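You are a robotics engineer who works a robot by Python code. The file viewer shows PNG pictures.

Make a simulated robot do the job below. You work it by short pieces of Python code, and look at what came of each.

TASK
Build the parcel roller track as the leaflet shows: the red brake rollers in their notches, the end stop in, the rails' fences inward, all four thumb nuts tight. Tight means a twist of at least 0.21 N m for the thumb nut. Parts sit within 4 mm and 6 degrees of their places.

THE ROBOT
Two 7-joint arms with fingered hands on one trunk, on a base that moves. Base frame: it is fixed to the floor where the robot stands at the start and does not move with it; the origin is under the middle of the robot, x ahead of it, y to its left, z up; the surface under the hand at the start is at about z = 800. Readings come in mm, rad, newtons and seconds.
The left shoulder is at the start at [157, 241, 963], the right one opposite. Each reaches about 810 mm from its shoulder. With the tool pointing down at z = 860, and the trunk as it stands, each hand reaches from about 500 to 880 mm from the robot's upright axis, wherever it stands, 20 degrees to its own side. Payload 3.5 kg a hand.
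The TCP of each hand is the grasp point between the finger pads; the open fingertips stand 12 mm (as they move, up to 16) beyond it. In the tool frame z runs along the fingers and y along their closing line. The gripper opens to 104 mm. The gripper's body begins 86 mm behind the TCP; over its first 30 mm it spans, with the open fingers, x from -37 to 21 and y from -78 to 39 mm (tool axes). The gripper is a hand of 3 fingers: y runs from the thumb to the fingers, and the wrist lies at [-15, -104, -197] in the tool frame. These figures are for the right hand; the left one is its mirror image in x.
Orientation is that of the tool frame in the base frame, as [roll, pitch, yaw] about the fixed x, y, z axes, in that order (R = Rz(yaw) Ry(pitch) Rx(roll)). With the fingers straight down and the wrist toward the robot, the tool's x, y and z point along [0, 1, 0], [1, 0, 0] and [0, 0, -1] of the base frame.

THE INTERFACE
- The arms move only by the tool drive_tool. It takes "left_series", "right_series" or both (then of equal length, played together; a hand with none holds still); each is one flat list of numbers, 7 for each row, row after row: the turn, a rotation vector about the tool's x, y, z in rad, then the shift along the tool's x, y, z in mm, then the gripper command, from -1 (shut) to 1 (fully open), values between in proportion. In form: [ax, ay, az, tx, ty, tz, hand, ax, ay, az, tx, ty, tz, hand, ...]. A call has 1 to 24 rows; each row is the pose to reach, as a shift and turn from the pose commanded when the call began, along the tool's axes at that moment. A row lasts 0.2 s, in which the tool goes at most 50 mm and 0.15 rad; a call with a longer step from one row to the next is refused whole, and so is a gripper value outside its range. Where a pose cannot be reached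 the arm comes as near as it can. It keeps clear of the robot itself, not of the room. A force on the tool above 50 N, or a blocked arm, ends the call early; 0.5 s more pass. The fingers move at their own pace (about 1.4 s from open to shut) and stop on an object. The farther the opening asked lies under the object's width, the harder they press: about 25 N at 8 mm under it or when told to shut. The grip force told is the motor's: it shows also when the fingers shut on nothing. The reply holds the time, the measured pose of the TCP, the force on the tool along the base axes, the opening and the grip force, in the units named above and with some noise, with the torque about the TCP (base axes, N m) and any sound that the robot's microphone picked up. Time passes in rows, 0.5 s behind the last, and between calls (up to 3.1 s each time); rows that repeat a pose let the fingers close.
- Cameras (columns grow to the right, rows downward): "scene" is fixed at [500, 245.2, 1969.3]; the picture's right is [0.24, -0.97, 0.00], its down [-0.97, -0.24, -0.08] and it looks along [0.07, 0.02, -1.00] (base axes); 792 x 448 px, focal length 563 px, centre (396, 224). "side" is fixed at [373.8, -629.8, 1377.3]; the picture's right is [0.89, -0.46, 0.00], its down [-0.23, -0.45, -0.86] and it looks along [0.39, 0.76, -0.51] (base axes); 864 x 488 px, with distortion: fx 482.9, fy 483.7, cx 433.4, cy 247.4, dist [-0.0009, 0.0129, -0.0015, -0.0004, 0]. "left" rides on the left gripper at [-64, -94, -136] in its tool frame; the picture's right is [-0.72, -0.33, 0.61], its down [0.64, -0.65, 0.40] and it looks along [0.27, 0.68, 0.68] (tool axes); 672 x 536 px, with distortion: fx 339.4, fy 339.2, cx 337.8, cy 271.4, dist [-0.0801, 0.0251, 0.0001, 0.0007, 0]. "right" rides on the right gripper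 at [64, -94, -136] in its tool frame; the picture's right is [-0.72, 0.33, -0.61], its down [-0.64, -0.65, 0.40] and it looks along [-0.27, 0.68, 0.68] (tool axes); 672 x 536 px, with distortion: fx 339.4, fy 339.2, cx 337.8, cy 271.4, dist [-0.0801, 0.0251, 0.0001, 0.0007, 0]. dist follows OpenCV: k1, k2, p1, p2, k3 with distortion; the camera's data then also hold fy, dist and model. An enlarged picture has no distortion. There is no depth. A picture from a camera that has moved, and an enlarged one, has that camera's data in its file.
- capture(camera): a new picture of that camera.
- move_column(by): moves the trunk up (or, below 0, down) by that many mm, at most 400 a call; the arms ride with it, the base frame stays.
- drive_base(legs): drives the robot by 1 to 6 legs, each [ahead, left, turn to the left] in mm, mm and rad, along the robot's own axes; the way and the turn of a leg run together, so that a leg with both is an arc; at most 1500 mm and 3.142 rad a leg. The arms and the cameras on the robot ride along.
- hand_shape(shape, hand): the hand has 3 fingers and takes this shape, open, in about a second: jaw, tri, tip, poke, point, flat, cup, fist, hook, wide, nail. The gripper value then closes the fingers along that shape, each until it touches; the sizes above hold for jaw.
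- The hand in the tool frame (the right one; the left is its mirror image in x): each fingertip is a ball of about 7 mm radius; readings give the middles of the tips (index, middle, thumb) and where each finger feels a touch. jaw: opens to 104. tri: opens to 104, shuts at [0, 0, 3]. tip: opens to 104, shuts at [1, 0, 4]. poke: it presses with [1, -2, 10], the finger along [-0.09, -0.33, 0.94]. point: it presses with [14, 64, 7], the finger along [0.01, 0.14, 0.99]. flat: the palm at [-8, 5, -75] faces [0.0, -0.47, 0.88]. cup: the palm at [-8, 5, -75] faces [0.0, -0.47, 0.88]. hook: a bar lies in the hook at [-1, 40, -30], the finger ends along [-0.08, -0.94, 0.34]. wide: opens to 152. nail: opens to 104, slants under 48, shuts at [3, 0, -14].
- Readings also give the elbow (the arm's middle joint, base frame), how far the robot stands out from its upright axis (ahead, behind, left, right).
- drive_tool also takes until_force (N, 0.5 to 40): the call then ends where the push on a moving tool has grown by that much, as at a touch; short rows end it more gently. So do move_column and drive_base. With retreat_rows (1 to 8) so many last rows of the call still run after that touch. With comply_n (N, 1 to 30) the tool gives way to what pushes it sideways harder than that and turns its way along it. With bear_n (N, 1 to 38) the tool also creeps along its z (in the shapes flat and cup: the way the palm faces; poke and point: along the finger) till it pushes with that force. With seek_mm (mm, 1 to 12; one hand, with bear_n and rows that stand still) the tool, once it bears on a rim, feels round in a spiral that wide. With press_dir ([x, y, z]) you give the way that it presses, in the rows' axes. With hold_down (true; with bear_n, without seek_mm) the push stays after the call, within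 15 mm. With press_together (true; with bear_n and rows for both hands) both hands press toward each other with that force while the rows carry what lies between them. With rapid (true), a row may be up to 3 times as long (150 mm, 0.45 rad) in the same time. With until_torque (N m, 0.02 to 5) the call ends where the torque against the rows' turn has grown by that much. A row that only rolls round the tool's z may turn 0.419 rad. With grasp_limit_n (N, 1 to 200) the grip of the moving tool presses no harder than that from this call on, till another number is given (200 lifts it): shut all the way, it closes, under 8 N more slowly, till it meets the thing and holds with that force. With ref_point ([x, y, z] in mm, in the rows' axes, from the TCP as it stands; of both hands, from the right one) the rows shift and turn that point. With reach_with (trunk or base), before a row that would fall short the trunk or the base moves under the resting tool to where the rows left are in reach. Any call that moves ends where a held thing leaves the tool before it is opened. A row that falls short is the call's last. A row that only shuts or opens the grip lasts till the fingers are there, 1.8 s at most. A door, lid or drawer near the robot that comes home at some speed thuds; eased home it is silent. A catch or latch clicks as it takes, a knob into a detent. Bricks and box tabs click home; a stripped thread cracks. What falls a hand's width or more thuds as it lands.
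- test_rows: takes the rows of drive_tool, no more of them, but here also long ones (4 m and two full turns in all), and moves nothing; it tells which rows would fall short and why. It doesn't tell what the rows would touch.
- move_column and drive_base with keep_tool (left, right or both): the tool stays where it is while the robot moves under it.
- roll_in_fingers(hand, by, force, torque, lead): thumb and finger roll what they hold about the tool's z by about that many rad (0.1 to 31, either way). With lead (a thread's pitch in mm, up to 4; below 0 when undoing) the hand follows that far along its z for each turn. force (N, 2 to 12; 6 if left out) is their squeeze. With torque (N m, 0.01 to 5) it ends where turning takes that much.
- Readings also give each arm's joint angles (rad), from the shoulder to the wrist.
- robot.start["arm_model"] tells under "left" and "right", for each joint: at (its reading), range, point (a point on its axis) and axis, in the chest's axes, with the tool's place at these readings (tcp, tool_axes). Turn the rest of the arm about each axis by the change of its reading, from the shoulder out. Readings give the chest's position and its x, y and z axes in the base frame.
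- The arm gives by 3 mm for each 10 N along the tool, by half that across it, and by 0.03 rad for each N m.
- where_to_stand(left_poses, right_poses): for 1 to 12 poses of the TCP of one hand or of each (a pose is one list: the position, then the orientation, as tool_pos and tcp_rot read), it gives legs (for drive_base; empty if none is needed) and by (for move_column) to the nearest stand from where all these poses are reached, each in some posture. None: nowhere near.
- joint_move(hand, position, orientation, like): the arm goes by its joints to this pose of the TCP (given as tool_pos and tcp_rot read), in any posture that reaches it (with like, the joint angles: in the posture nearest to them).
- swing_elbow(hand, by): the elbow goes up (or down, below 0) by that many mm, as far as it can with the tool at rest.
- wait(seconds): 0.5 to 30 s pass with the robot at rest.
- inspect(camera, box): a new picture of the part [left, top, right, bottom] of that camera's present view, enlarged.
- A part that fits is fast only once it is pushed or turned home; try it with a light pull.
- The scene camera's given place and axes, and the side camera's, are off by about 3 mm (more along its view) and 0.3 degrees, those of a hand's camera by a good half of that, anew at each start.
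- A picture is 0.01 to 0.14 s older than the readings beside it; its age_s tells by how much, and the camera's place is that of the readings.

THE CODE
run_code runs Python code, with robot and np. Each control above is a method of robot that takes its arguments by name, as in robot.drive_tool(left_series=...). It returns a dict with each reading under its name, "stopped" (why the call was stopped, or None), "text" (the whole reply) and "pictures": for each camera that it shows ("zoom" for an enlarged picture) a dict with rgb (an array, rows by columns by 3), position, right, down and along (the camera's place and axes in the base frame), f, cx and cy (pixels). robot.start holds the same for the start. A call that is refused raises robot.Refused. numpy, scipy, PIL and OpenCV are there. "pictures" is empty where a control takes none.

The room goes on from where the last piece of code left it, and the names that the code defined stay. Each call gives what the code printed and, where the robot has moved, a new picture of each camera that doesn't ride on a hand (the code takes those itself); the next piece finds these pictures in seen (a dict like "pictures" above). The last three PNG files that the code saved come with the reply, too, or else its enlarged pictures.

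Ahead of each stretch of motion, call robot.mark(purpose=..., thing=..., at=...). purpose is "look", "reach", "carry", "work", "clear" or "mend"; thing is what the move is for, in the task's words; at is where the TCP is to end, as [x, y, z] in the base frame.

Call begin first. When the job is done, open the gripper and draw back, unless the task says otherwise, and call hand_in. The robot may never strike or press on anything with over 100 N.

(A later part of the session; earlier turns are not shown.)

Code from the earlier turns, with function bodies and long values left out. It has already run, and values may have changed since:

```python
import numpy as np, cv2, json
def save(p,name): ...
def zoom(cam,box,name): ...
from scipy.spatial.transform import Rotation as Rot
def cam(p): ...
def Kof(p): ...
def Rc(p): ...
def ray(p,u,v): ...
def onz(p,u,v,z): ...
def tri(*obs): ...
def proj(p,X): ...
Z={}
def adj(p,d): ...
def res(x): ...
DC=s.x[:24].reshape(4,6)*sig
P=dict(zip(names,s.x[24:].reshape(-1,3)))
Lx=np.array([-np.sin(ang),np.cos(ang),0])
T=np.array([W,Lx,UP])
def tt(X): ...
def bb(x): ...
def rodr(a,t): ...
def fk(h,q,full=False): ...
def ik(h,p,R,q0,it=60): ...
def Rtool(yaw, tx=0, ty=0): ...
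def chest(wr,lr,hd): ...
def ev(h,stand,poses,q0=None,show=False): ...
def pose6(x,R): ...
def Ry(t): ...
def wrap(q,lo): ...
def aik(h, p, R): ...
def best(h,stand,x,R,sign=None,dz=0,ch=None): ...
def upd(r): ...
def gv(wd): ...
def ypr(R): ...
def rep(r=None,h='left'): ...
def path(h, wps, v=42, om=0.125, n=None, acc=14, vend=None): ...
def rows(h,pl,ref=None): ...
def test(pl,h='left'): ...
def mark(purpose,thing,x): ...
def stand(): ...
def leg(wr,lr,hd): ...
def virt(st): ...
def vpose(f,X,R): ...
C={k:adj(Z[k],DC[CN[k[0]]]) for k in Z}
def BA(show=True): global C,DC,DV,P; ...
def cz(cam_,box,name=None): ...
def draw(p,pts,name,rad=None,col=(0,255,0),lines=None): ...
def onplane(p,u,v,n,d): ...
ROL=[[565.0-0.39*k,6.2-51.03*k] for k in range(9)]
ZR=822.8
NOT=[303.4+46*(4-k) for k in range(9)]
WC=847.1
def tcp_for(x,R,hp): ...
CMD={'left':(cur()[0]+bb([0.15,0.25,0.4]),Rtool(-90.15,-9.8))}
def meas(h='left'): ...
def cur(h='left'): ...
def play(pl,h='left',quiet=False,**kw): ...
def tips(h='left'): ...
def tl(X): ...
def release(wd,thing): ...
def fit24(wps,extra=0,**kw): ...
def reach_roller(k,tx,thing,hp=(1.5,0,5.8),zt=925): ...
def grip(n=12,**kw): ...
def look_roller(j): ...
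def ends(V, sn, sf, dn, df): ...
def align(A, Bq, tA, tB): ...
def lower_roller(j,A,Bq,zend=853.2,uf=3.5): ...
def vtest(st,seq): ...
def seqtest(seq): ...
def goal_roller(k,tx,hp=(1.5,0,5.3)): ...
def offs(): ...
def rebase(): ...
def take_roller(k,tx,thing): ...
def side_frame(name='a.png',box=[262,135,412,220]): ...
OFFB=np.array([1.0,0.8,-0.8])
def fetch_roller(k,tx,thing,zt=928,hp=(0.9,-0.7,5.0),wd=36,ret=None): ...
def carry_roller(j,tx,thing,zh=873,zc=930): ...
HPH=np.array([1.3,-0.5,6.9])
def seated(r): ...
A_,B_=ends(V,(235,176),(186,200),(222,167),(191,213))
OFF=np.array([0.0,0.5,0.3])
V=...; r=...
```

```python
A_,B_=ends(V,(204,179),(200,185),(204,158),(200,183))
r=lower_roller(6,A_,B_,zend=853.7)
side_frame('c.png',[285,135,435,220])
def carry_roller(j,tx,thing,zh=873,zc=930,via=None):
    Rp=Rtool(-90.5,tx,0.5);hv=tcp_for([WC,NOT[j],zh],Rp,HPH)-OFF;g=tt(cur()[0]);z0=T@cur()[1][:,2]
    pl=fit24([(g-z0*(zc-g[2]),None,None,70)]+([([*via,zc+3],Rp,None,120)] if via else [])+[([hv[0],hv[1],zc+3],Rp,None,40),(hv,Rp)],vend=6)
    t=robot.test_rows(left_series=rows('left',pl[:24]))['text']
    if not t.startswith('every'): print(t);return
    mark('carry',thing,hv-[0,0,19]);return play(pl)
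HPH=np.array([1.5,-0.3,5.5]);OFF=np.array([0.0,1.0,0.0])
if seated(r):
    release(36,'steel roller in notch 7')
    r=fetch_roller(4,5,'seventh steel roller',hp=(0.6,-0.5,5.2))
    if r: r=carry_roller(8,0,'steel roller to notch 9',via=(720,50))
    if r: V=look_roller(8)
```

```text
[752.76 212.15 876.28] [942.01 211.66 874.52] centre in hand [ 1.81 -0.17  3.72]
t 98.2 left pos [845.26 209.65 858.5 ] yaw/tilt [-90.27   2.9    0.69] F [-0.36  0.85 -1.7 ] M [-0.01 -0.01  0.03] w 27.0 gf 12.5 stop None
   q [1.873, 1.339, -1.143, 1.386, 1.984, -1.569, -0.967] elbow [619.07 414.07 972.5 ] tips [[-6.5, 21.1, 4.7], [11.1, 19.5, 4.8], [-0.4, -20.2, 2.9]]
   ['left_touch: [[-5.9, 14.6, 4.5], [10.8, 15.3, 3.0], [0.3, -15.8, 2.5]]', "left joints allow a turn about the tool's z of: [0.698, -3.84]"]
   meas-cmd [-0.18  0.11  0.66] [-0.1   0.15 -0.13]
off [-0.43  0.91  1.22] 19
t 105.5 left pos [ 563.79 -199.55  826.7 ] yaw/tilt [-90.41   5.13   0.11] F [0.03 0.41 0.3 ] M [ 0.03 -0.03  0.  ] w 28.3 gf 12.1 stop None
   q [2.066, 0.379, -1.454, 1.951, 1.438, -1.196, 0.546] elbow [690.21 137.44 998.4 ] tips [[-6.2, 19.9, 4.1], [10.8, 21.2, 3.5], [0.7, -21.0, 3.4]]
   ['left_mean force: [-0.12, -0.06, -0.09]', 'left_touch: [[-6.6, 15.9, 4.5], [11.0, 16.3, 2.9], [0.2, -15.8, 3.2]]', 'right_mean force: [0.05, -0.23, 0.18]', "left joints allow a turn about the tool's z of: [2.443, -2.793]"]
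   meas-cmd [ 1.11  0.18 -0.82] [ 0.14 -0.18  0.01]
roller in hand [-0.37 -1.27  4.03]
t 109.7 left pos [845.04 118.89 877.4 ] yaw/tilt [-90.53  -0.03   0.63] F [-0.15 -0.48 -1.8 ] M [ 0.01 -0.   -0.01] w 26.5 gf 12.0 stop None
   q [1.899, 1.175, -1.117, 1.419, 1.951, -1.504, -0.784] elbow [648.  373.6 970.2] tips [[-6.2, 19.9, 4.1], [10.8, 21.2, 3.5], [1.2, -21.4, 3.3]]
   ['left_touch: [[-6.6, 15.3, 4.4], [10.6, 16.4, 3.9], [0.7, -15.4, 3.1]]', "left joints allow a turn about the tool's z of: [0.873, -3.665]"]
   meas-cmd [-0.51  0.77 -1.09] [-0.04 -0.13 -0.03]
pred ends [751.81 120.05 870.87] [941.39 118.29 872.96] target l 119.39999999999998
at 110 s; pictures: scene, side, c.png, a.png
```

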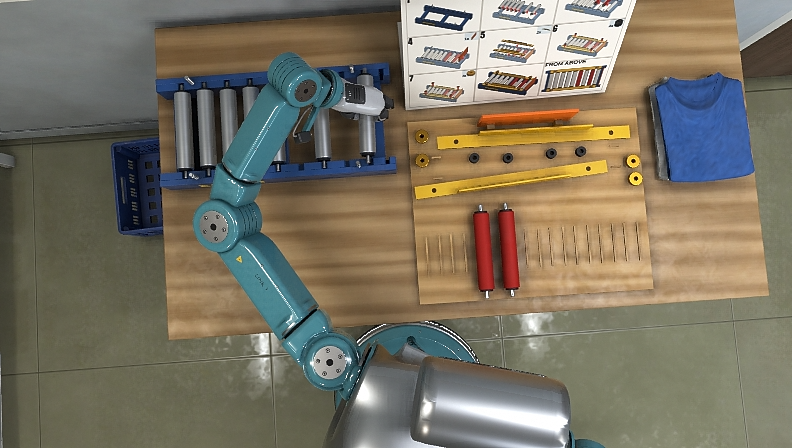

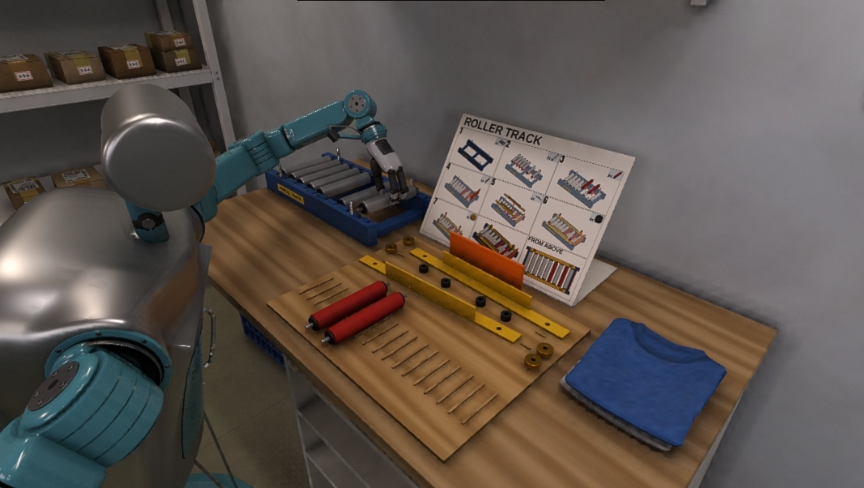

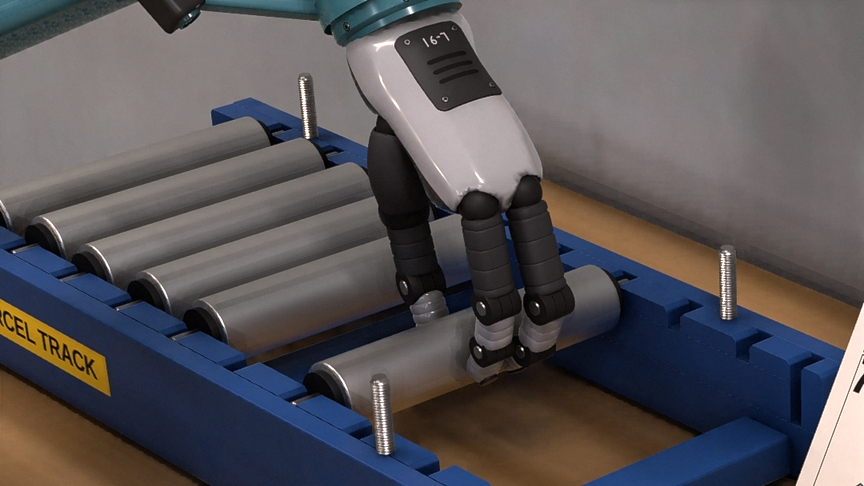

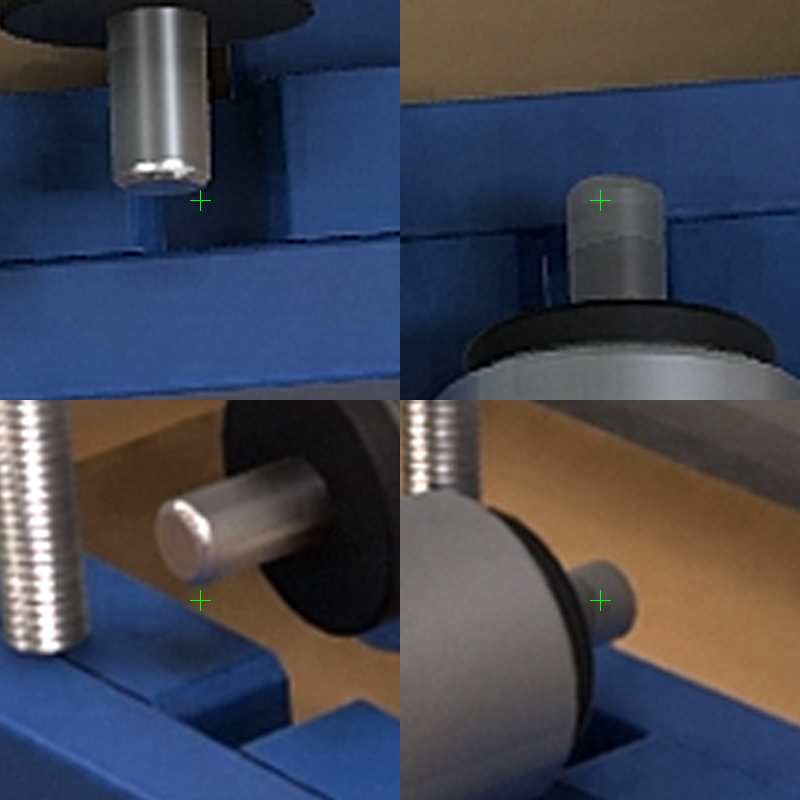

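```python
A_,B_=ends(V,(162,183),(215,188),(182,142),(211,196))
r=lower_roller(8,A_,B_,zend=853.7)
side_frame('c.png',[285,135,435,220])
HPH=np.array([1.5,-0.3,7.5])
if seated(r):
    release(36,'steel roller in notch 9')
    c=tt(cur()[0])
    r=fetch_roller(3,5,'first red brake roller',hp=(0.6,-0.5,7.2))
    if r: r=carry_roller(5,-2,'red brake roller to notch 6',zh=876)
    if r: V=look_roller(5)
```

```text
[752.54 122.92 875.36] [941.92 117.05 873.66] centre in hand [ 2.15 -1.12  2.91]
t 111.6 left pos [845.67 118.89 858.6 ] yaw/tilt [-88.58  -0.03   1.15] F [ 0.88  0.77 -2.1 ] M [-0.03 -0.   -0.03] w 26.5 gf 11.4 stop None
   q [1.845, 1.206, -1.122, 1.475, 1.936, -1.426, -0.763] elbow [639.94 380.91 966.2 ] tips [[-6.2, 19.9, 4.1], [10.8, 21.2, 3.5], [1.2, -21.4, 3.3]]
   ['left_touch: [[-5.7, 15.1, 3.7], [11.1, 16.4, 4.5], [1.2, -15.6, 3.5]]', "left joints allow a turn about the tool's z of: [1.047, -3.84]"]
   meas-cmd [0.23 1.42 0.94] [-0.03 -0.13  0.14]
off [-0.2   0.79 -0.27] 17
t 118.6 left pos [ 563.16 -149.47  830.5 ] yaw/tilt [-90.18   4.9    0.06] F [ 0.16 -0.16  0.9 ] M [-0.01 -0.01  0.02] w 26.5 gf 12.1 stop None
   q [2.032, 0.536, -1.405, 2.133, 1.44, -1.23, 0.567] elbow [694.08 186.19 992.2 ] tips [[-5.9, 18.7, 4.4], [10.6, 19.8, 3.9], [0.1, -21.1, 3.0]]
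   ['left_mean force: [0.26, -0.11, -0.04]', 'left_touch: [[-5.8, 15.2, 4.4], [11.3, 15.3, 4.3], [0.5, -17.1, 2.9]]', 'right_mean force: [-0.09, -0.09, -0.11]', "left joints allow a turn about the tool's z of: [3.316, -2.967]"]
   meas-cmd [ 0.22 -0.66  0.09] [-0.22 -0.09  0.37]
roller in hand [ 0.66 -1.91  7.89]
t 123.2 left pos [845.43 258.33 883.6 ] yaw/tilt [-90.55  -2.04   0.57] F [-0.    0.32 -2.1 ] M [ 0.04 -0.03  0.  ] w 25.6 gf 12.0 stop None
   q [1.927, 1.396, -1.126, 1.251, 2.073, -1.676, -1.096] elbow [604.29 425.95 974.  ] tips [[-5.4, 19.1, 4.1], [10.6, 19.8, 3.9], [0.1, -21.1, 3.0]]
   ['left_touch: [[-5.6, 13.9, 4.3], [10.3, 15.0, 3.8], [-0.2, -17.3, 4.1]]', "left joints allow a turn about the tool's z of: [0.524, -2.269]"]
   meas-cmd [-0.1   1.95  0.11] [-0.04 -0.07 -0.05]
pred ends [752.21 259.22 875.16] [941.8  257.47 877.06] target l 257.4
at 123 s; pictures: scene, side, c.png, a.png
```

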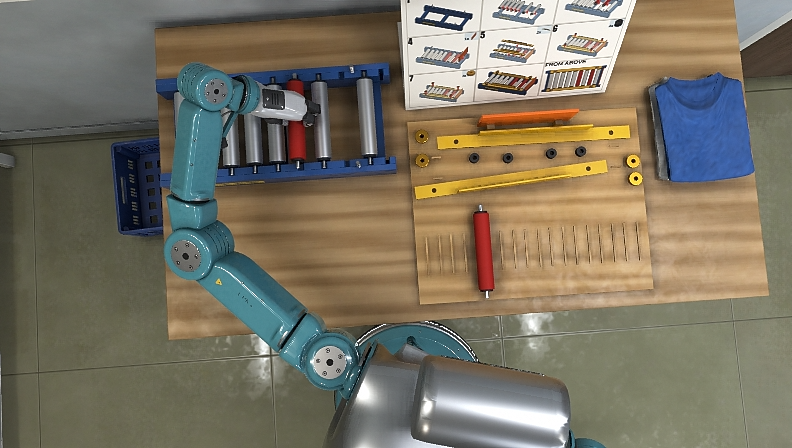

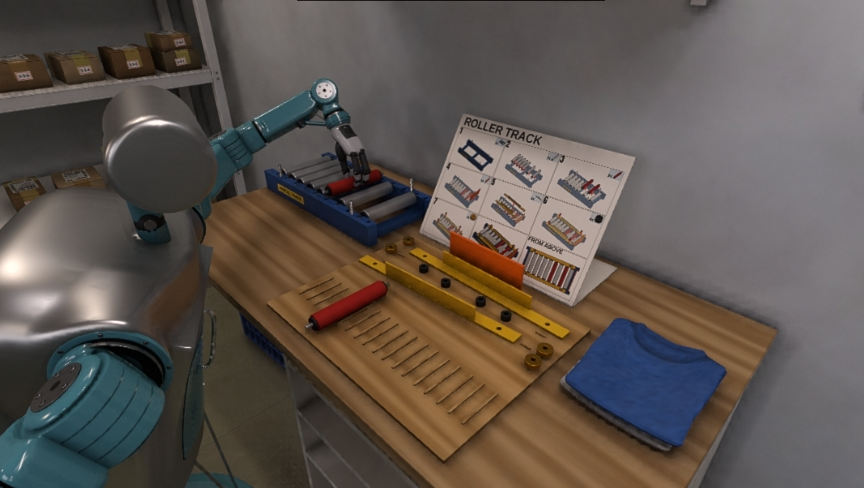

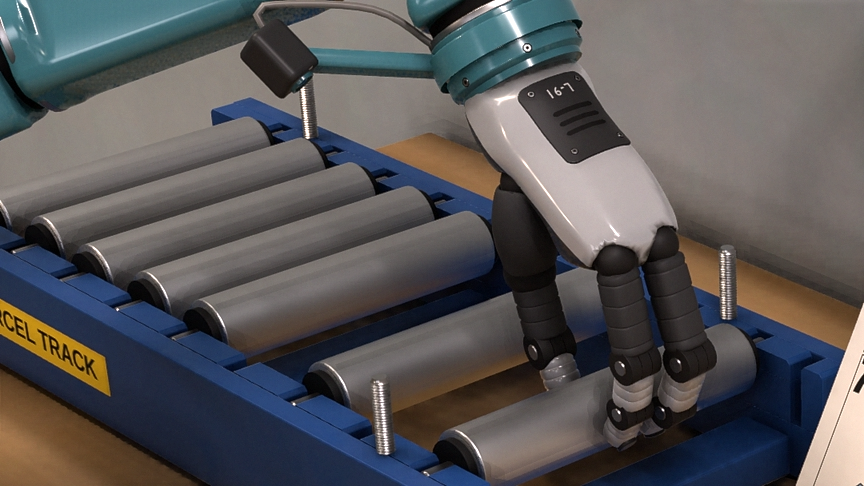

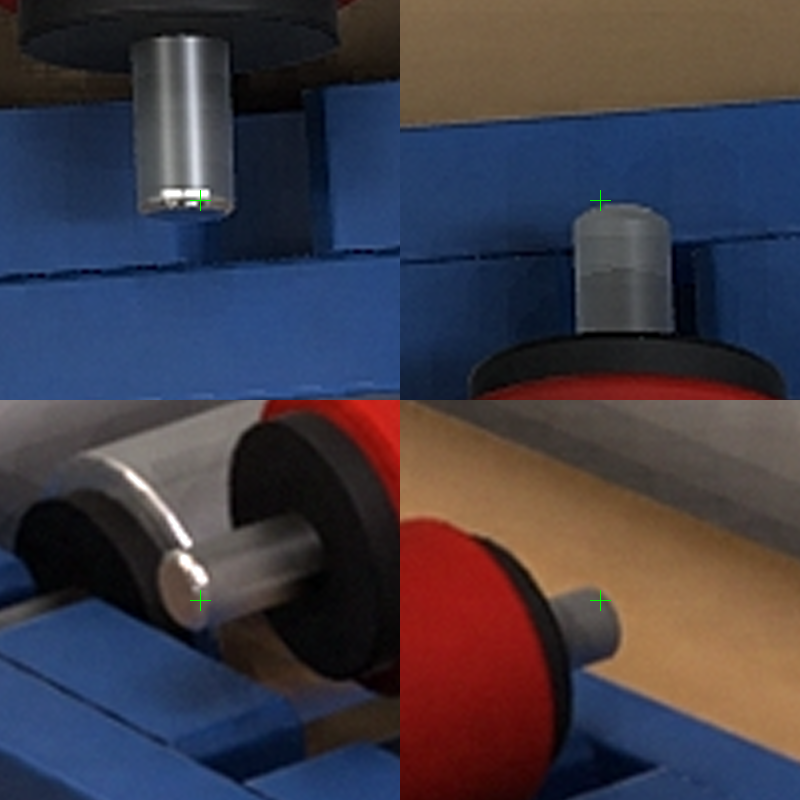

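```python
A_,B_=ends(V,(186,209),(221,217),(183,189),(198,221))
r=lower_roller(5,A_,B_,zend=856.5,uf=2.5)
side_frame('c.png',[315,150,415,210]);cz('left',[430,200,650,376],'b.png');cz('left',[270,230,450,420],'a.png');
```

```text
[751.26 260.26 876.29] [940.62 256.19 875.49] centre in hand [ 0.44 -0.18  7.72]
t 125.0 left pos [845.78 255.8  867.7 ] yaw/tilt [-89.07  -2.33   0.63] F [ 0.22  0.35 -1.3 ] M [-0.04  0.    0.03] w 24.7 gf 11.9 stop stopped in row 6 (left hand): the force on the tool changed by as much as was asked; the commanded pose now lies on the row's line, as far along as the tool got
   q [1.88, 1.421, -1.134, 1.283, 2.086, -1.613, -1.098] elbow [600.65 428.69 969.9 ] tips [[-5.4, 19.1, 4.1], [10.6, 19.8, 3.9], [0.1, -21.1, 3.0]]
   ['left_touch: [[-5.6, 13.7, 4.4], [10.7, 15.7, 3.9], [0.1, -17.0, 5.0]]', "left joints allow a turn about the tool's z of: [0.524, -2.443]", "stopped in row 6 (left hand): the force on the tool changed by as much as was asked; the commanded pose now lies on the row's line, as far along as the tool got"]
at 125 s; pictures: scene, side, c.png, b.png, a.png
```

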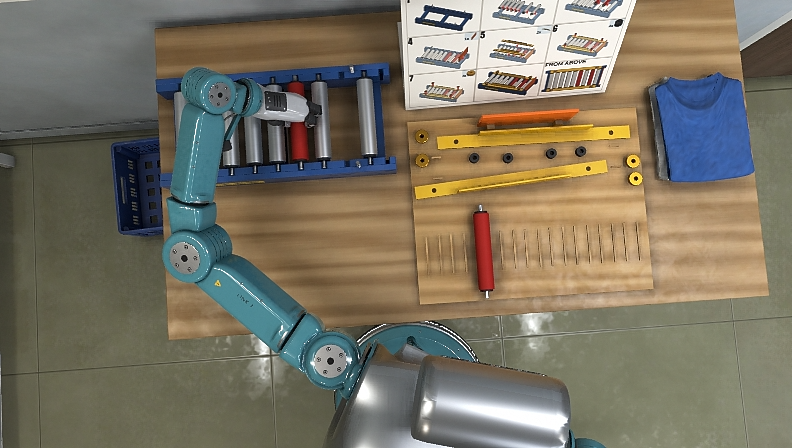

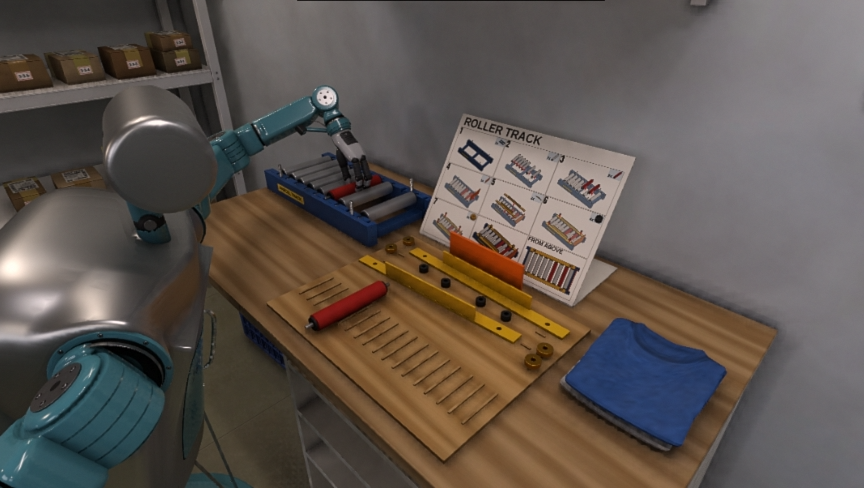

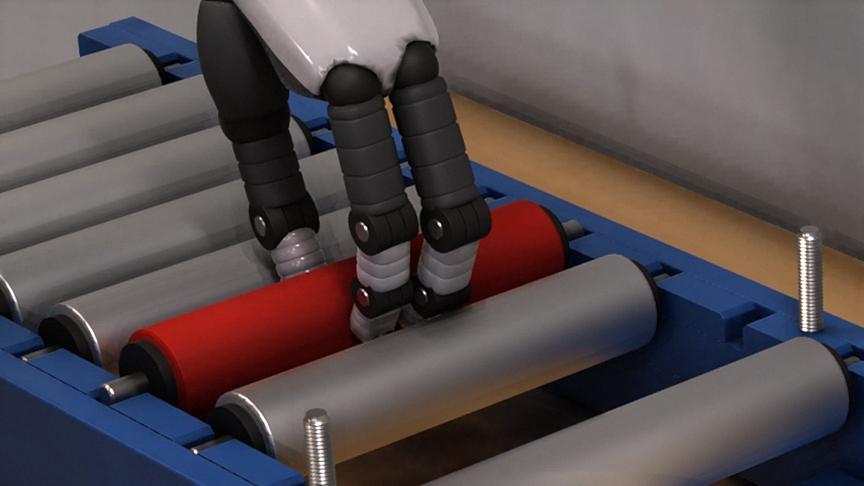

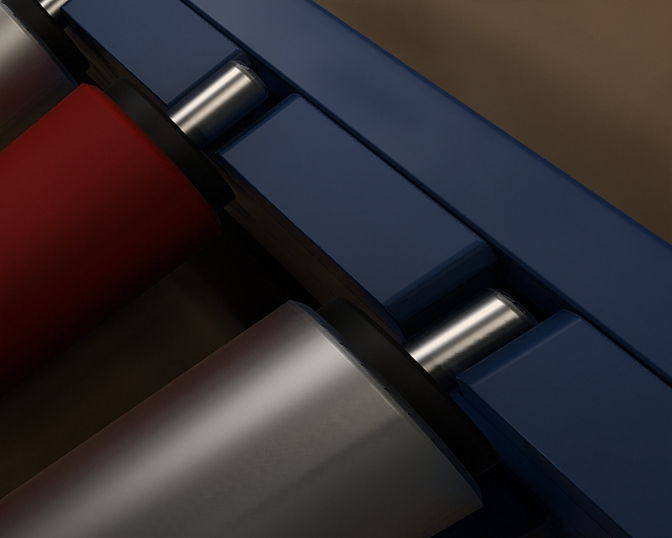

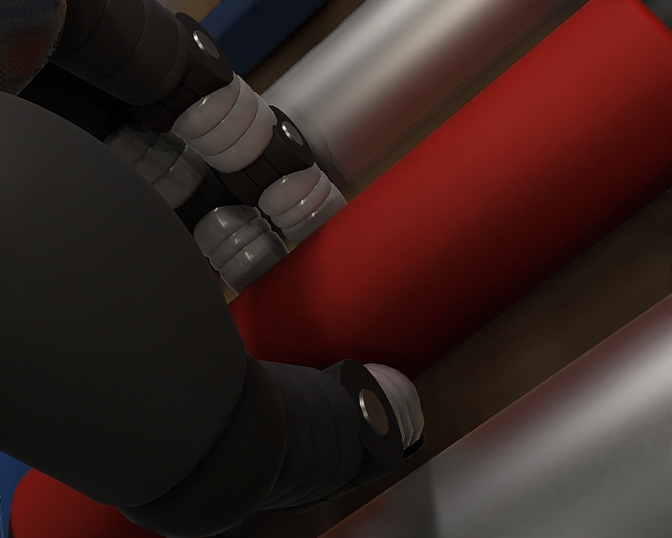

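```python
V=look_roller(5)
q=cz('left',[430,200,650,376]);print(tt(onz(q,251,80,860)),tt(onz(q,298,94,858.75)),tt(onz(q,241,51,858.75)),tt(onz(q,220,153,858.75)))
```

```text
pred ends [752.58 254.23 859.17] [942.14 257.41 861.25] target l 257.4
[753.27 257.05 860.  ] [750.35 263.4  858.75] [750.59 250.59 858.75] [764.06 263.37 858.75]
at 125 s; pictures: a.png
```

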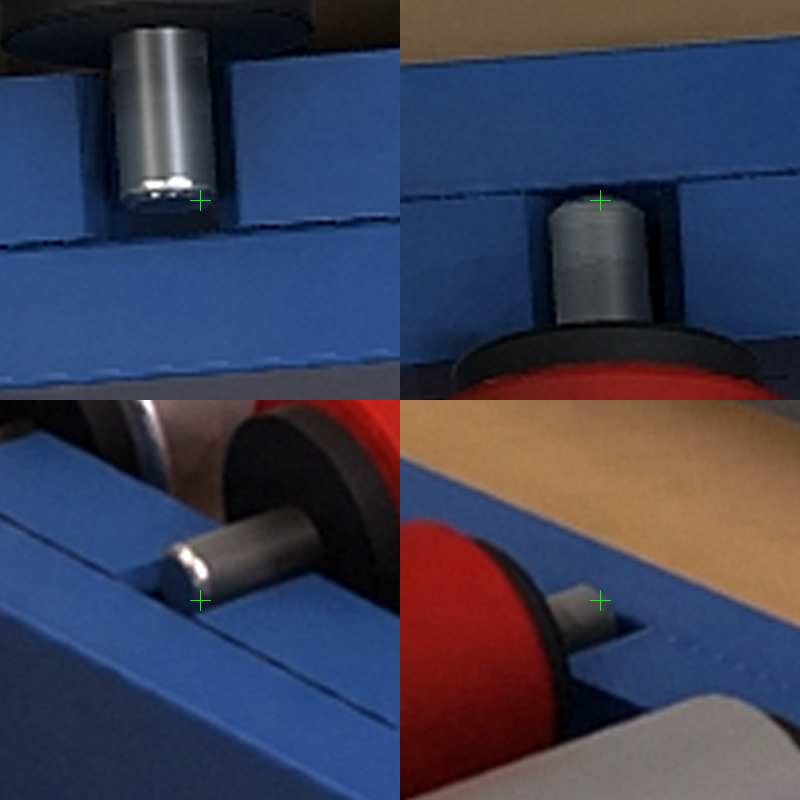

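```python
rebase();CMD['left']=(cur()[0]-bb([0,0.7,0]),cur()[1])
r=release(34,'red brake roller in notch 6');rep(r)
side_frame('c.png',[315,150,415,210])
HPH=np.array([0.8,-0.3,7.7])
r=fetch_roller(2,8,'second red brake roller',hp=(0.6,-0.3,7.2))
if r: r=carry_roller(7,-4.5,'red brake roller to notch 8',zh=877,via=(730,110))
if r: V=look_roller(7)
```

```text
t 126.4 left pos [845.91 257.54 868.6 ] yaw/tilt [-89.07  -2.33   0.63] F [ 0.29 -0.41  1.8 ] M [-0.01 -0.03 -0.01] w 34.2 gf 0.0 stop None
   q [1.881, 1.421, -1.134, 1.281, 2.084, -1.613, -1.098] elbow [600.65 428.69 969.9 ] tips [[-5.9, 23.6, 3.2], [10.8, 23.8, 2.5], [-0.2, -26.0, 2.7]]
   ['left_mean force: [-0.31, 0.6, 0.6]', 'left_touch: [-, [11.0, 33.7, 5.1], [-3.3, -34.2, 4.2]]', 'right_mean force: [0.24, -0.01, -0.13]', "left joints allow a turn about the tool's z of: [0.524, -2.443]"]
off [ 0.97  2.77 -3.13] 18
t 132.8 left pos [563.44 -97.16 828.7 ] yaw/tilt [-90.63   8.17   0.12] F [ 0.91 -2.39 -0.5 ] M [-0.01 -0.01 -0.02] w 25.5 gf 12.3 stop None
   q [2.033, 0.663, -1.358, 2.26, 1.517, -1.302, 0.552] elbow [699.36 225.24 989.9 ] tips [[-6.4, 20.4, 4.2], [11.3, 19.7, 5.4], [0.8, -21.0, 3.0]]
   ['left_mean force: [0.35, -1.16, 0.0]', 'left_touch: [[-5.5, 15.9, 4.3], [11.3, 14.9, 5.0], [0.3, -16.2, 2.8]]', 'right_mean force: [-0.06, 0.06, -0.12]', "left joints allow a turn about the tool's z of: [3.316, -3.142]"]
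   meas-cmd [ 0.81  1.98 -3.39] [ 0.34 -0.22 -0.36]
roller in hand [ 0.75 -0.45  6.03]
t 136.9 left pos [848.03 166.86 883.9 ] yaw/tilt [-90.67  -4.22   0.34] F [ 0.13  0.06 -0.9 ] M [-0.02 -0.    0.  ] w 25.0 gf 11.9 stop None
   q [1.862, 1.279, -1.065, 1.374, 2.047, -1.536, -0.909] elbow [625.01 400.51 969.4 ] tips [[-6.0, 18.5, 3.7], [10.6, 19.1, 4.8], [-0.2, -22.0, 2.0]]
   ['left_touch: [[-5.4, 14.8, 4.1], [10.7, 15.4, 4.9], [-0.3, -17.2, 2.5]]', "left joints allow a turn about the tool's z of: [0.698, -3.84]"]
   meas-cmd [ 1.8   2.15 -0.79] [ 0.29  0.15 -0.18]
pred ends [754.08 167.65 875.63] [943.67 165.52 876.77] target l 165.39999999999998
at 137 s; pictures: scene, side, c.png, a.png
```

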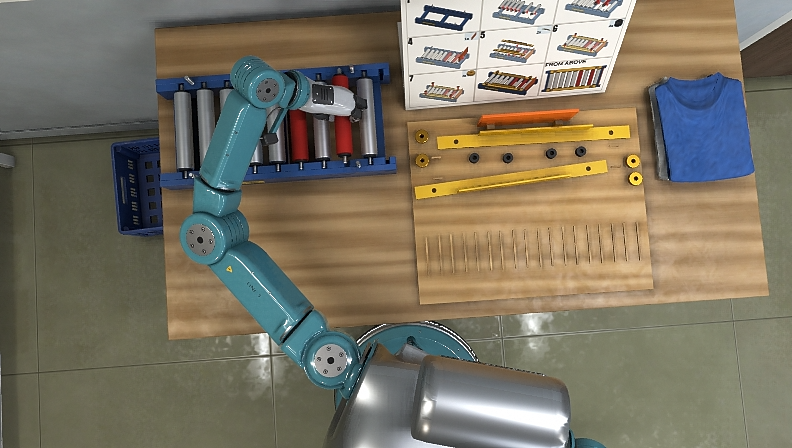

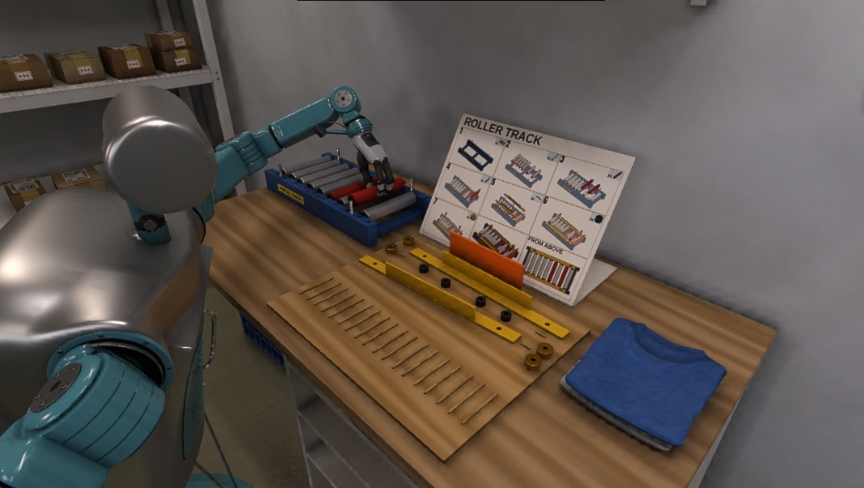

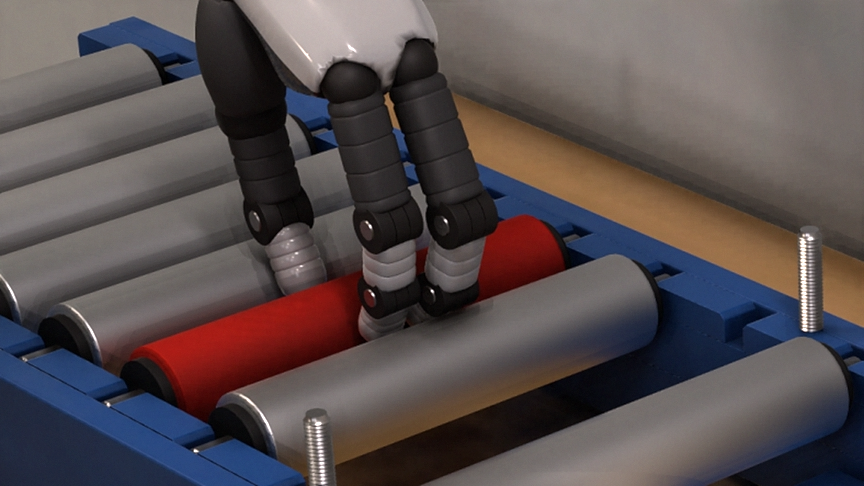

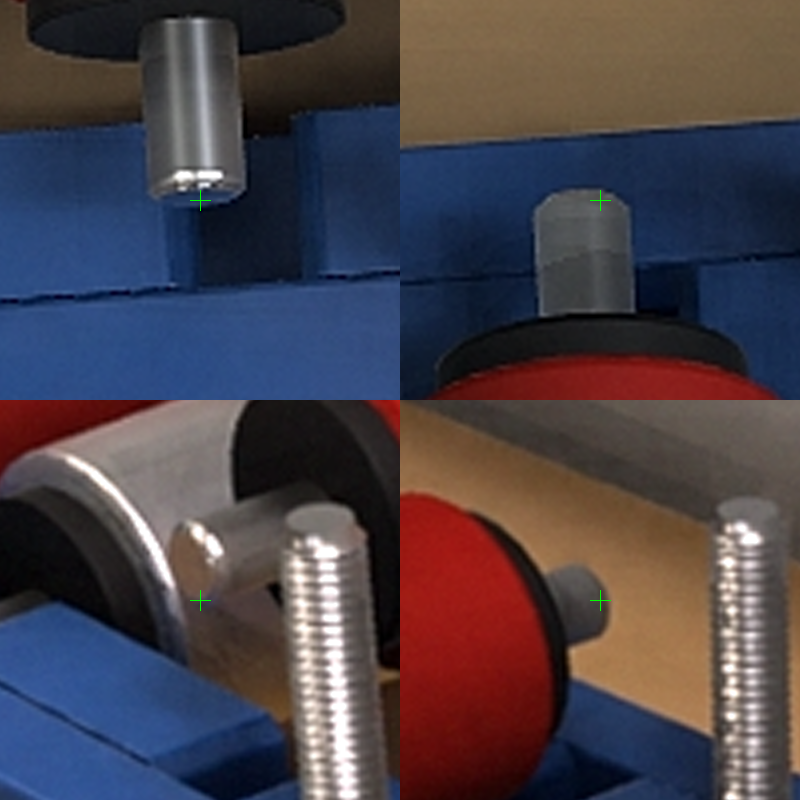

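```python
A_,B_=ends(V,(196,194),(182,200),(195,160),(185,200))
r=lower_roller(7,A_,B_,zend=858.5,uf=3)
V=look_roller(7);side_frame('c.png',[325,160,425,220])
```

```text
[753.87 167.6  879.73] [943.62 167.22 876.38] centre in hand [ 0.67 -0.98  5.79]
t 139.1 left pos [844.08 166.34 865.7 ] yaw/tilt [-90.76  -4.27   1.55] F [ 0.54  0.04 -1.1 ] M [ 0.01 -0.    0.01] w 24.9 gf 12.1 stop stopped in row 6 (left hand): the force on the tool changed by as much as was asked; the commanded pose now lies on the row's line, as far along as the tool got
   q [1.808, 1.314, -1.068, 1.431, 2.054, -1.466, -0.929] elbow [621.09 406.6  962.5 ] tips [[-6.0, 18.5, 3.7], [10.6, 19.4, 4.6], [-0.2, -22.0, 2.0]]
   ['left_touch: [[-6.0, 15.2, 4.0], [11.4, 14.2, 5.4], [-0.1, -16.2, 3.1]]', "left joints allow a turn about the tool's z of: [0.873, -4.014]", "stopped in row 6 (left hand): the force on the tool changed by as much as was asked; the commanded pose now lies on the row's line, as far along as the tool got"]
pred ends [750.33 167.12 855.46] [939.85 164.99 860.58] target l 165.39999999999998
at 139 s; pictures: scene, side, a.png, c.png
```

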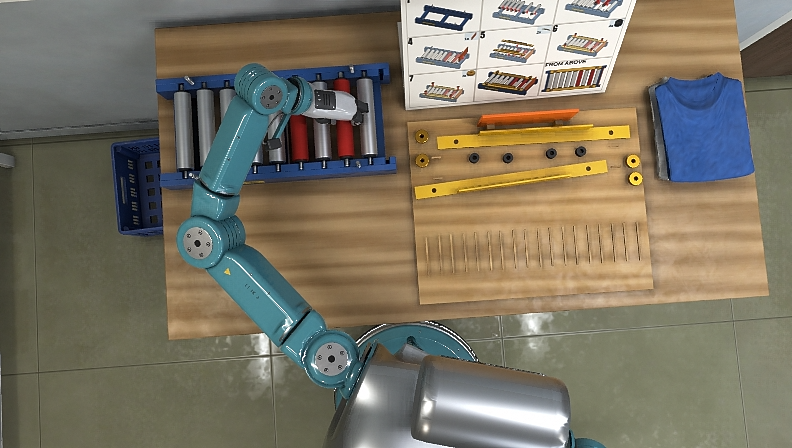

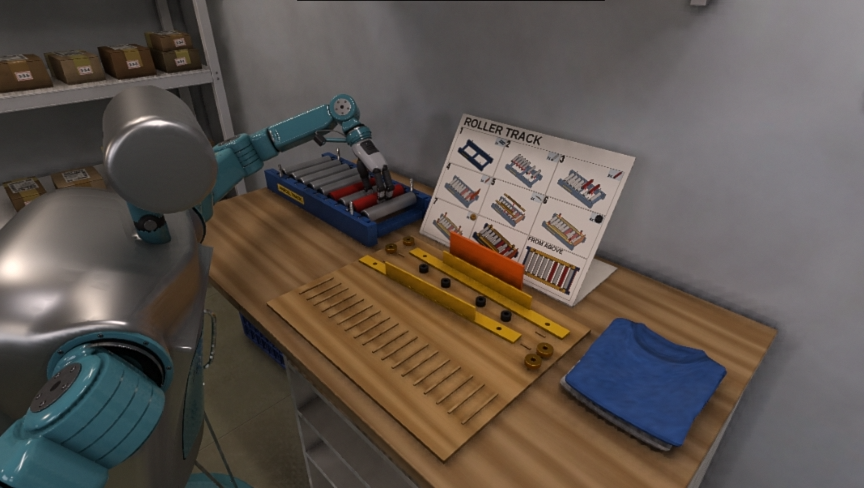

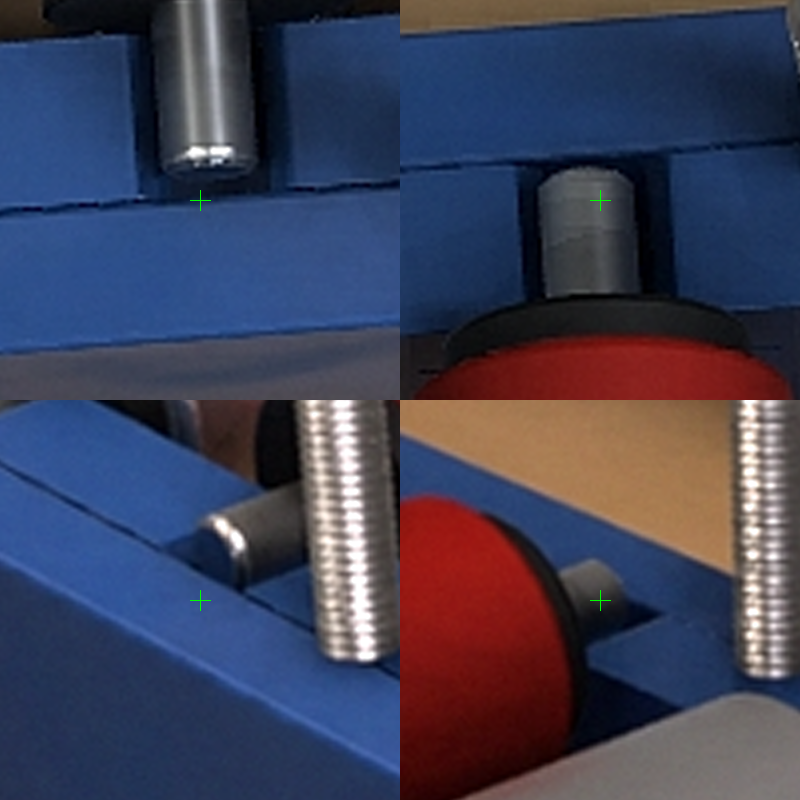

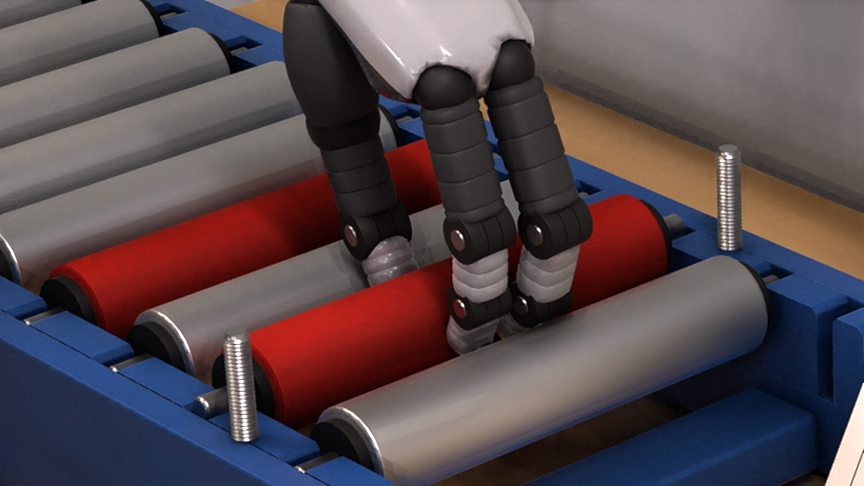

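```python
e1=cz('scene',[465,100,531,137],'a.png');e2=cz('scene',[530,92,596,129],'b.png');e3=cz('side',[435,222,545,300],'c.png')
S0=adj(robot.start['pictures']['scene'],DC[0]);D0=adj(robot.start['pictures']['side'],DC[1])
a=tt(onz(D0,420,232,802));b=tt(onz(D0,572,306,802));print(a,b)
print(tt(onplane(D0,464,114,Lx,39.5)),tt(onplane(D0,634,157,Lx,-383)))
```

```text
[875.84  41.64 802.  ] [ 881.91 -378.69  802.  ]
[1020.57   39.5  1063.69] [1006.92 -383.   1072.67]
at 139 s; pictures: a.png, b.png, c.png
```

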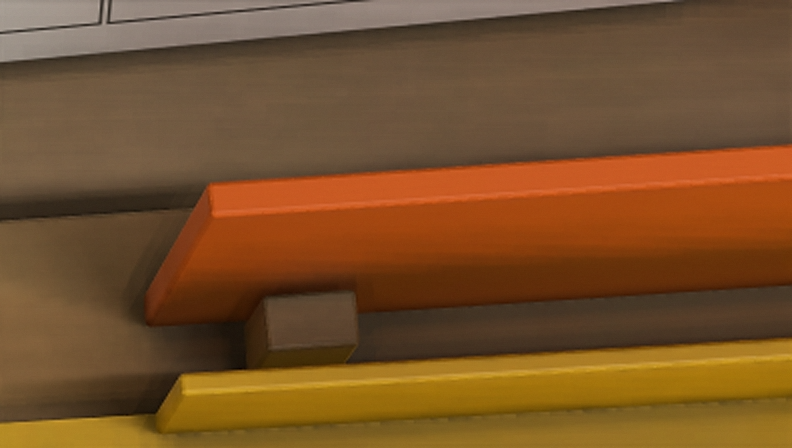

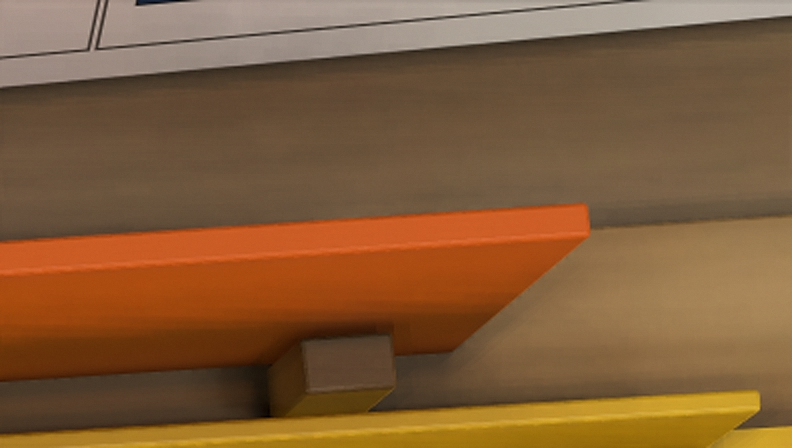

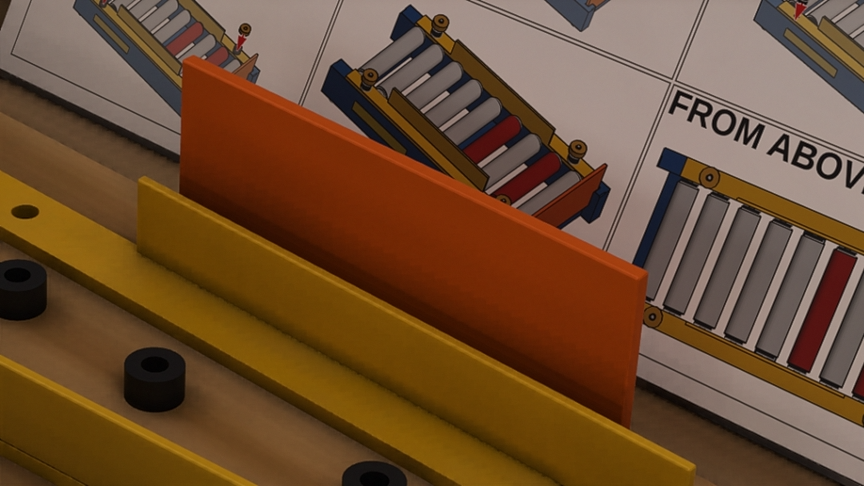

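```python
cs=[tt(onz(q,u,v,881.3)) for q,u,v in [(e1,209,183),(e1,212,217),(e2,588,204),(e2,590,236)]];print(np.array(cs))
print(tt(tri((e1,209,183),(e3,195,56))[0]),tt(tri((e2,588,204),(e3,647,271))[0]),tt(onz(e1,146,324,806)),tt(onz(e2,452,351,806)))
print('fence',[tt(onz(q,u,v,842.4)) for q,u,v in [(e1,182,375),(e1,184,395),(e2,758,391),(e2,760,410)]])
ES=np.mean(cs,0);EY=np.degrees(np.arctan2(-((cs[0]+cs[1]-cs[2]-cs[3])[0]),(cs[0]+cs[1]-cs[2]-cs[3])[1]));print(ES,EY)
Re=Rtool(EY);ge=tcp_for([ES[0],ES[1],866],Re,np.array([1.0,-0.7,3.5]))
rebase();CMD['left']=(cur()[0]-bb([0,0.5,0]),cur()[1])
r=release(34,'red brake roller in notch 8');rep(r)
c=tt(cur()[0]);z0=T@cur()[1][:,2]
pl=fit24([(c-z0*70,None,None,35),([790,-20,945],Rtool(-45),gv(26),80),(ge+[-5,10,70],Re,gv(22),40),(ge+[0,0,30],Re)],vend=7);test(pl)
mark('reach','end stop',ge);r=play(pl)
draw(cz('side',[435,180,565,300]),tips(),'a.png',7);cz('scene',[265,50,405,190],'b.png');L=robot.capture(camera='left')['pictures']['left'];save(L,'c.png')
```

```text
[[ 828.82 -106.75  881.3 ]
 [ 823.16 -106.76  881.3 ]
 [ 827.3  -296.36  881.3 ]
 [ 821.99 -296.17  881.3 ]]
[ 829.09 -106.95  881.16] [ 827.1  -296.06  882.23] [ 824.16 -106.78  806.  ] [ 822.41 -296.47  806.  ]
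fence [array([ 806.38, -106.19,  842.4 ]), array([ 802.95, -106.24,  842.4 ]), array([ 803.21, -335.4 ,  842.4 ]), array([ 799.94, -335.41,  842.4 ])]
[ 825.32 -201.51  881.3 ] -0.40683133634960317
t 140.3 left pos [844.99 164.27 866.6 ] yaw/tilt [-90.65  -4.5    1.55] F [-0.83  0.69  2.1 ] M [-0.09 -0.02 -0.01] w 33.2 gf 0.0 stop None
   q [1.808, 1.312, -1.066, 1.431, 2.053, -1.466, -0.927] elbow [621.09 406.6  962.5 ] tips [[-5.5, 22.7, 4.6], [10.9, 23.0, 4.8], [0.2, -23.7, 3.1]]
   ['left_mean force: [0.18, 0.35, 0.66]', 'left_touch: [-, [11.1, 35.5, 3.0], [-3.1, -33.3, 4.9]]', 'right_mean force: [0.12, 0.34, -0.22]', "left joints allow a turn about the tool's z of: [0.873, -4.014]"]
21 every row is in reach
left fingertips at the last pose, as now bent (base frame): [[874.0, 60.0, 894.0], [869.0, 76.0, 894.0], [828.0, 51.0, 895.0]]
t 145.2 left pos [ 828.22 -202.84  899.  ] yaw/tilt [-0.4  -0.09  0.06] F [1.1  0.17 0.5 ] M [-0.01 -0.01  0.  ] w 23.0 gf 0.0 stop None
   q [2.159, 0.143, -1.438, 1.072, 1.021, -1.682, 1.332] elbow [ 662.04   76.43 1030.1 ] tips [[-5.9, 18.4, 4.5], [10.6, 17.8, 4.5], [0.2, -19.7, 2.4]]
   ["left joints allow a turn about the tool's z of: [1.745, -0.524]"]
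   meas-cmd [ 2.21 -0.33 -0.5 ] [ 0.06 -0.09  0.  ]
at 145 s; pictures: scene, side, a.png, b.png, c.png
```

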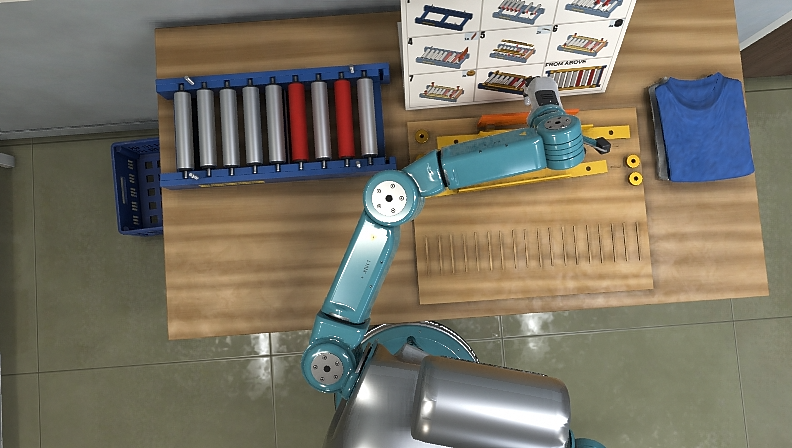

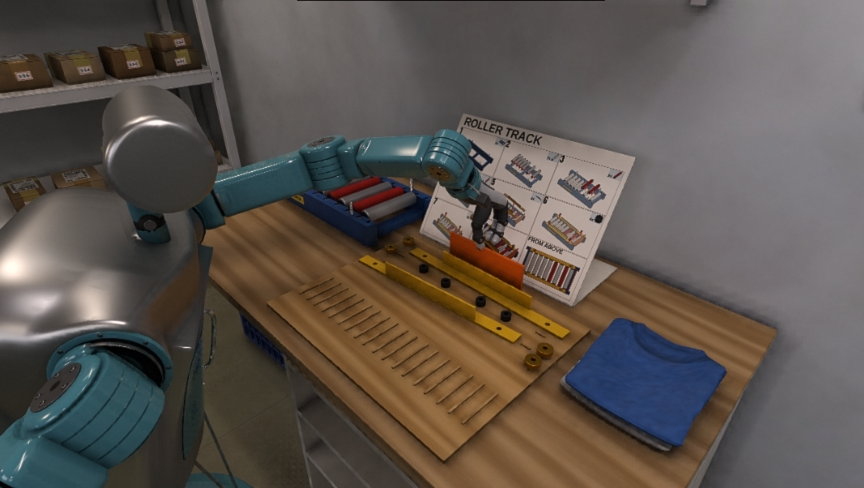

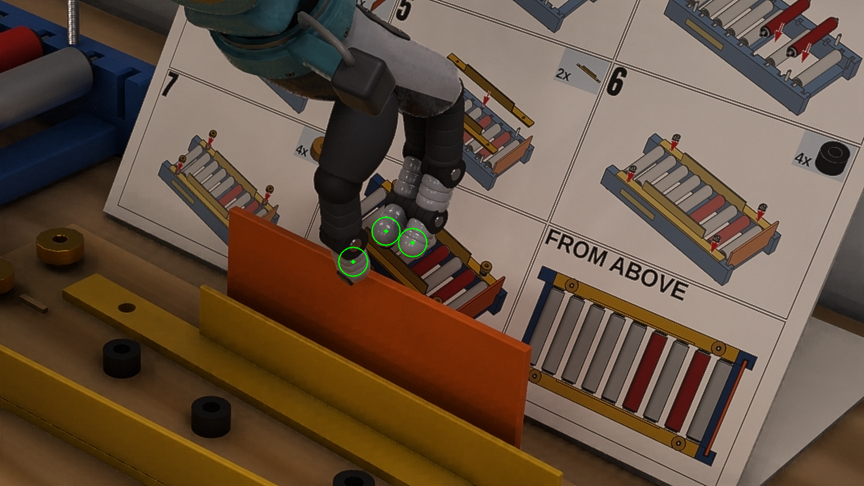

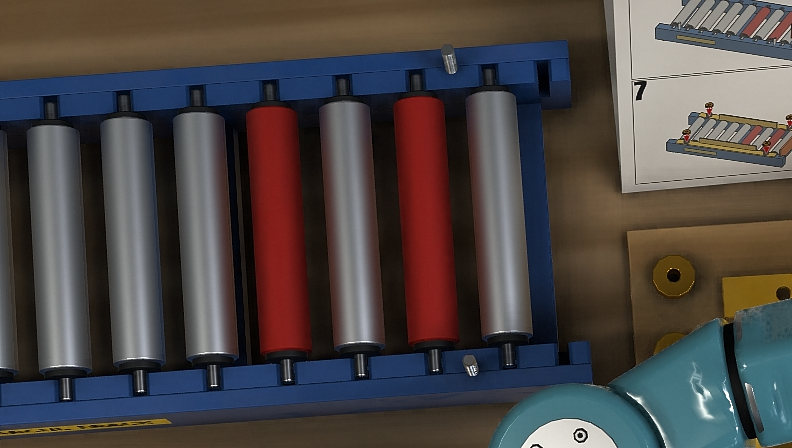

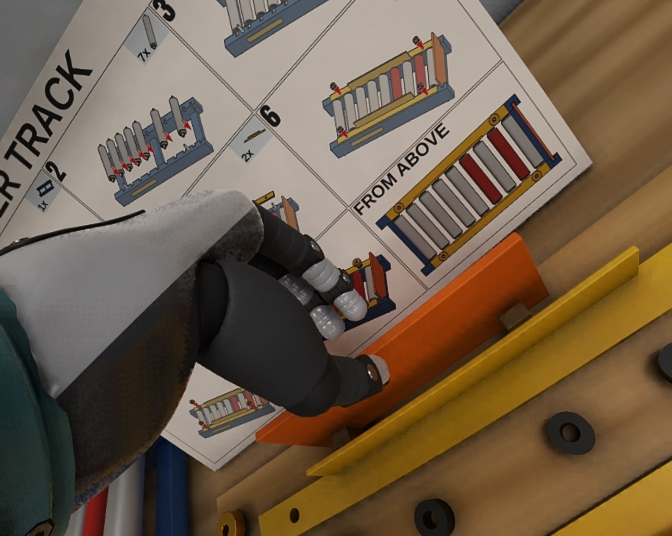

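```python
Z['lK']=zoom('left',[400,380,610,536],'a.png');Z['lL']=zoom('left',[210,430,340,534],'b.png')
C={**C,**{k:adj(Z[k],DC[2]) for k in ('lK','lL')}}
for c,ns in [('lK',['sp2','sp3']),('lL',['hFL','nut1','fFL'])]:
    for n in ns: print(c,n,proj(C[c],P[n])[0])
d,dR=offs();g=ge-0.8*d
pl=path('left',[(g,Re)],v=10,acc=6,vend=2);pl+=[pl[-1],(pl[-1][0],pl[-1][1],-1.0)]
r=play(pl,grasp_limit_n=14)
EH=tl(bb(ES));print('top centre in hand',EH)
cz('side',[435,200,545,300],'c.png');
```

```text
lK sp2 [ 99.71 453.13]
lK sp3 [531.51 183.84]
lL hFL [438.51 426.93]
lL nut1 [ 97.36 512.36]
lL fFL [499.17 199.83]
t 148.5 left pos [ 826.28 -204.63  868.1 ] yaw/tilt [-0.35 -0.26 -0.  ] F [1.6  1.06 0.  ] M [-0.05 -0.05  0.03] w 0.2 gf 14.2 stop None
   q [2.103, 0.164, -1.45, 1.131, 0.988, -1.665, 1.382] elbow [ 668.76   80.68 1013.5 ] tips [[-6.3, 4.4, 4.9], [11.5, 6.1, 3.4], [-0.1, -9.6, 3.2]]
   ['left_mean force: [0.28, 0.22, 0.05]', 'left_touch: [[-6.3, 0.7, 5.4], [12.1, 1.8, 3.8], [0.0, -5.0, 3.6]]', 'right_mean force: [0.11, 0.02, -0.04]', "left joints allow a turn about the tool's z of: [1.745, -0.524]"]
   meas-cmd [ 2.03 -2.38 -1.8 ] [-0.   -0.26  0.06]
top centre in hand [  3.12  -0.92 -13.2 ]
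at 149 s; pictures: scene, side, a.png, b.png, c.png
```

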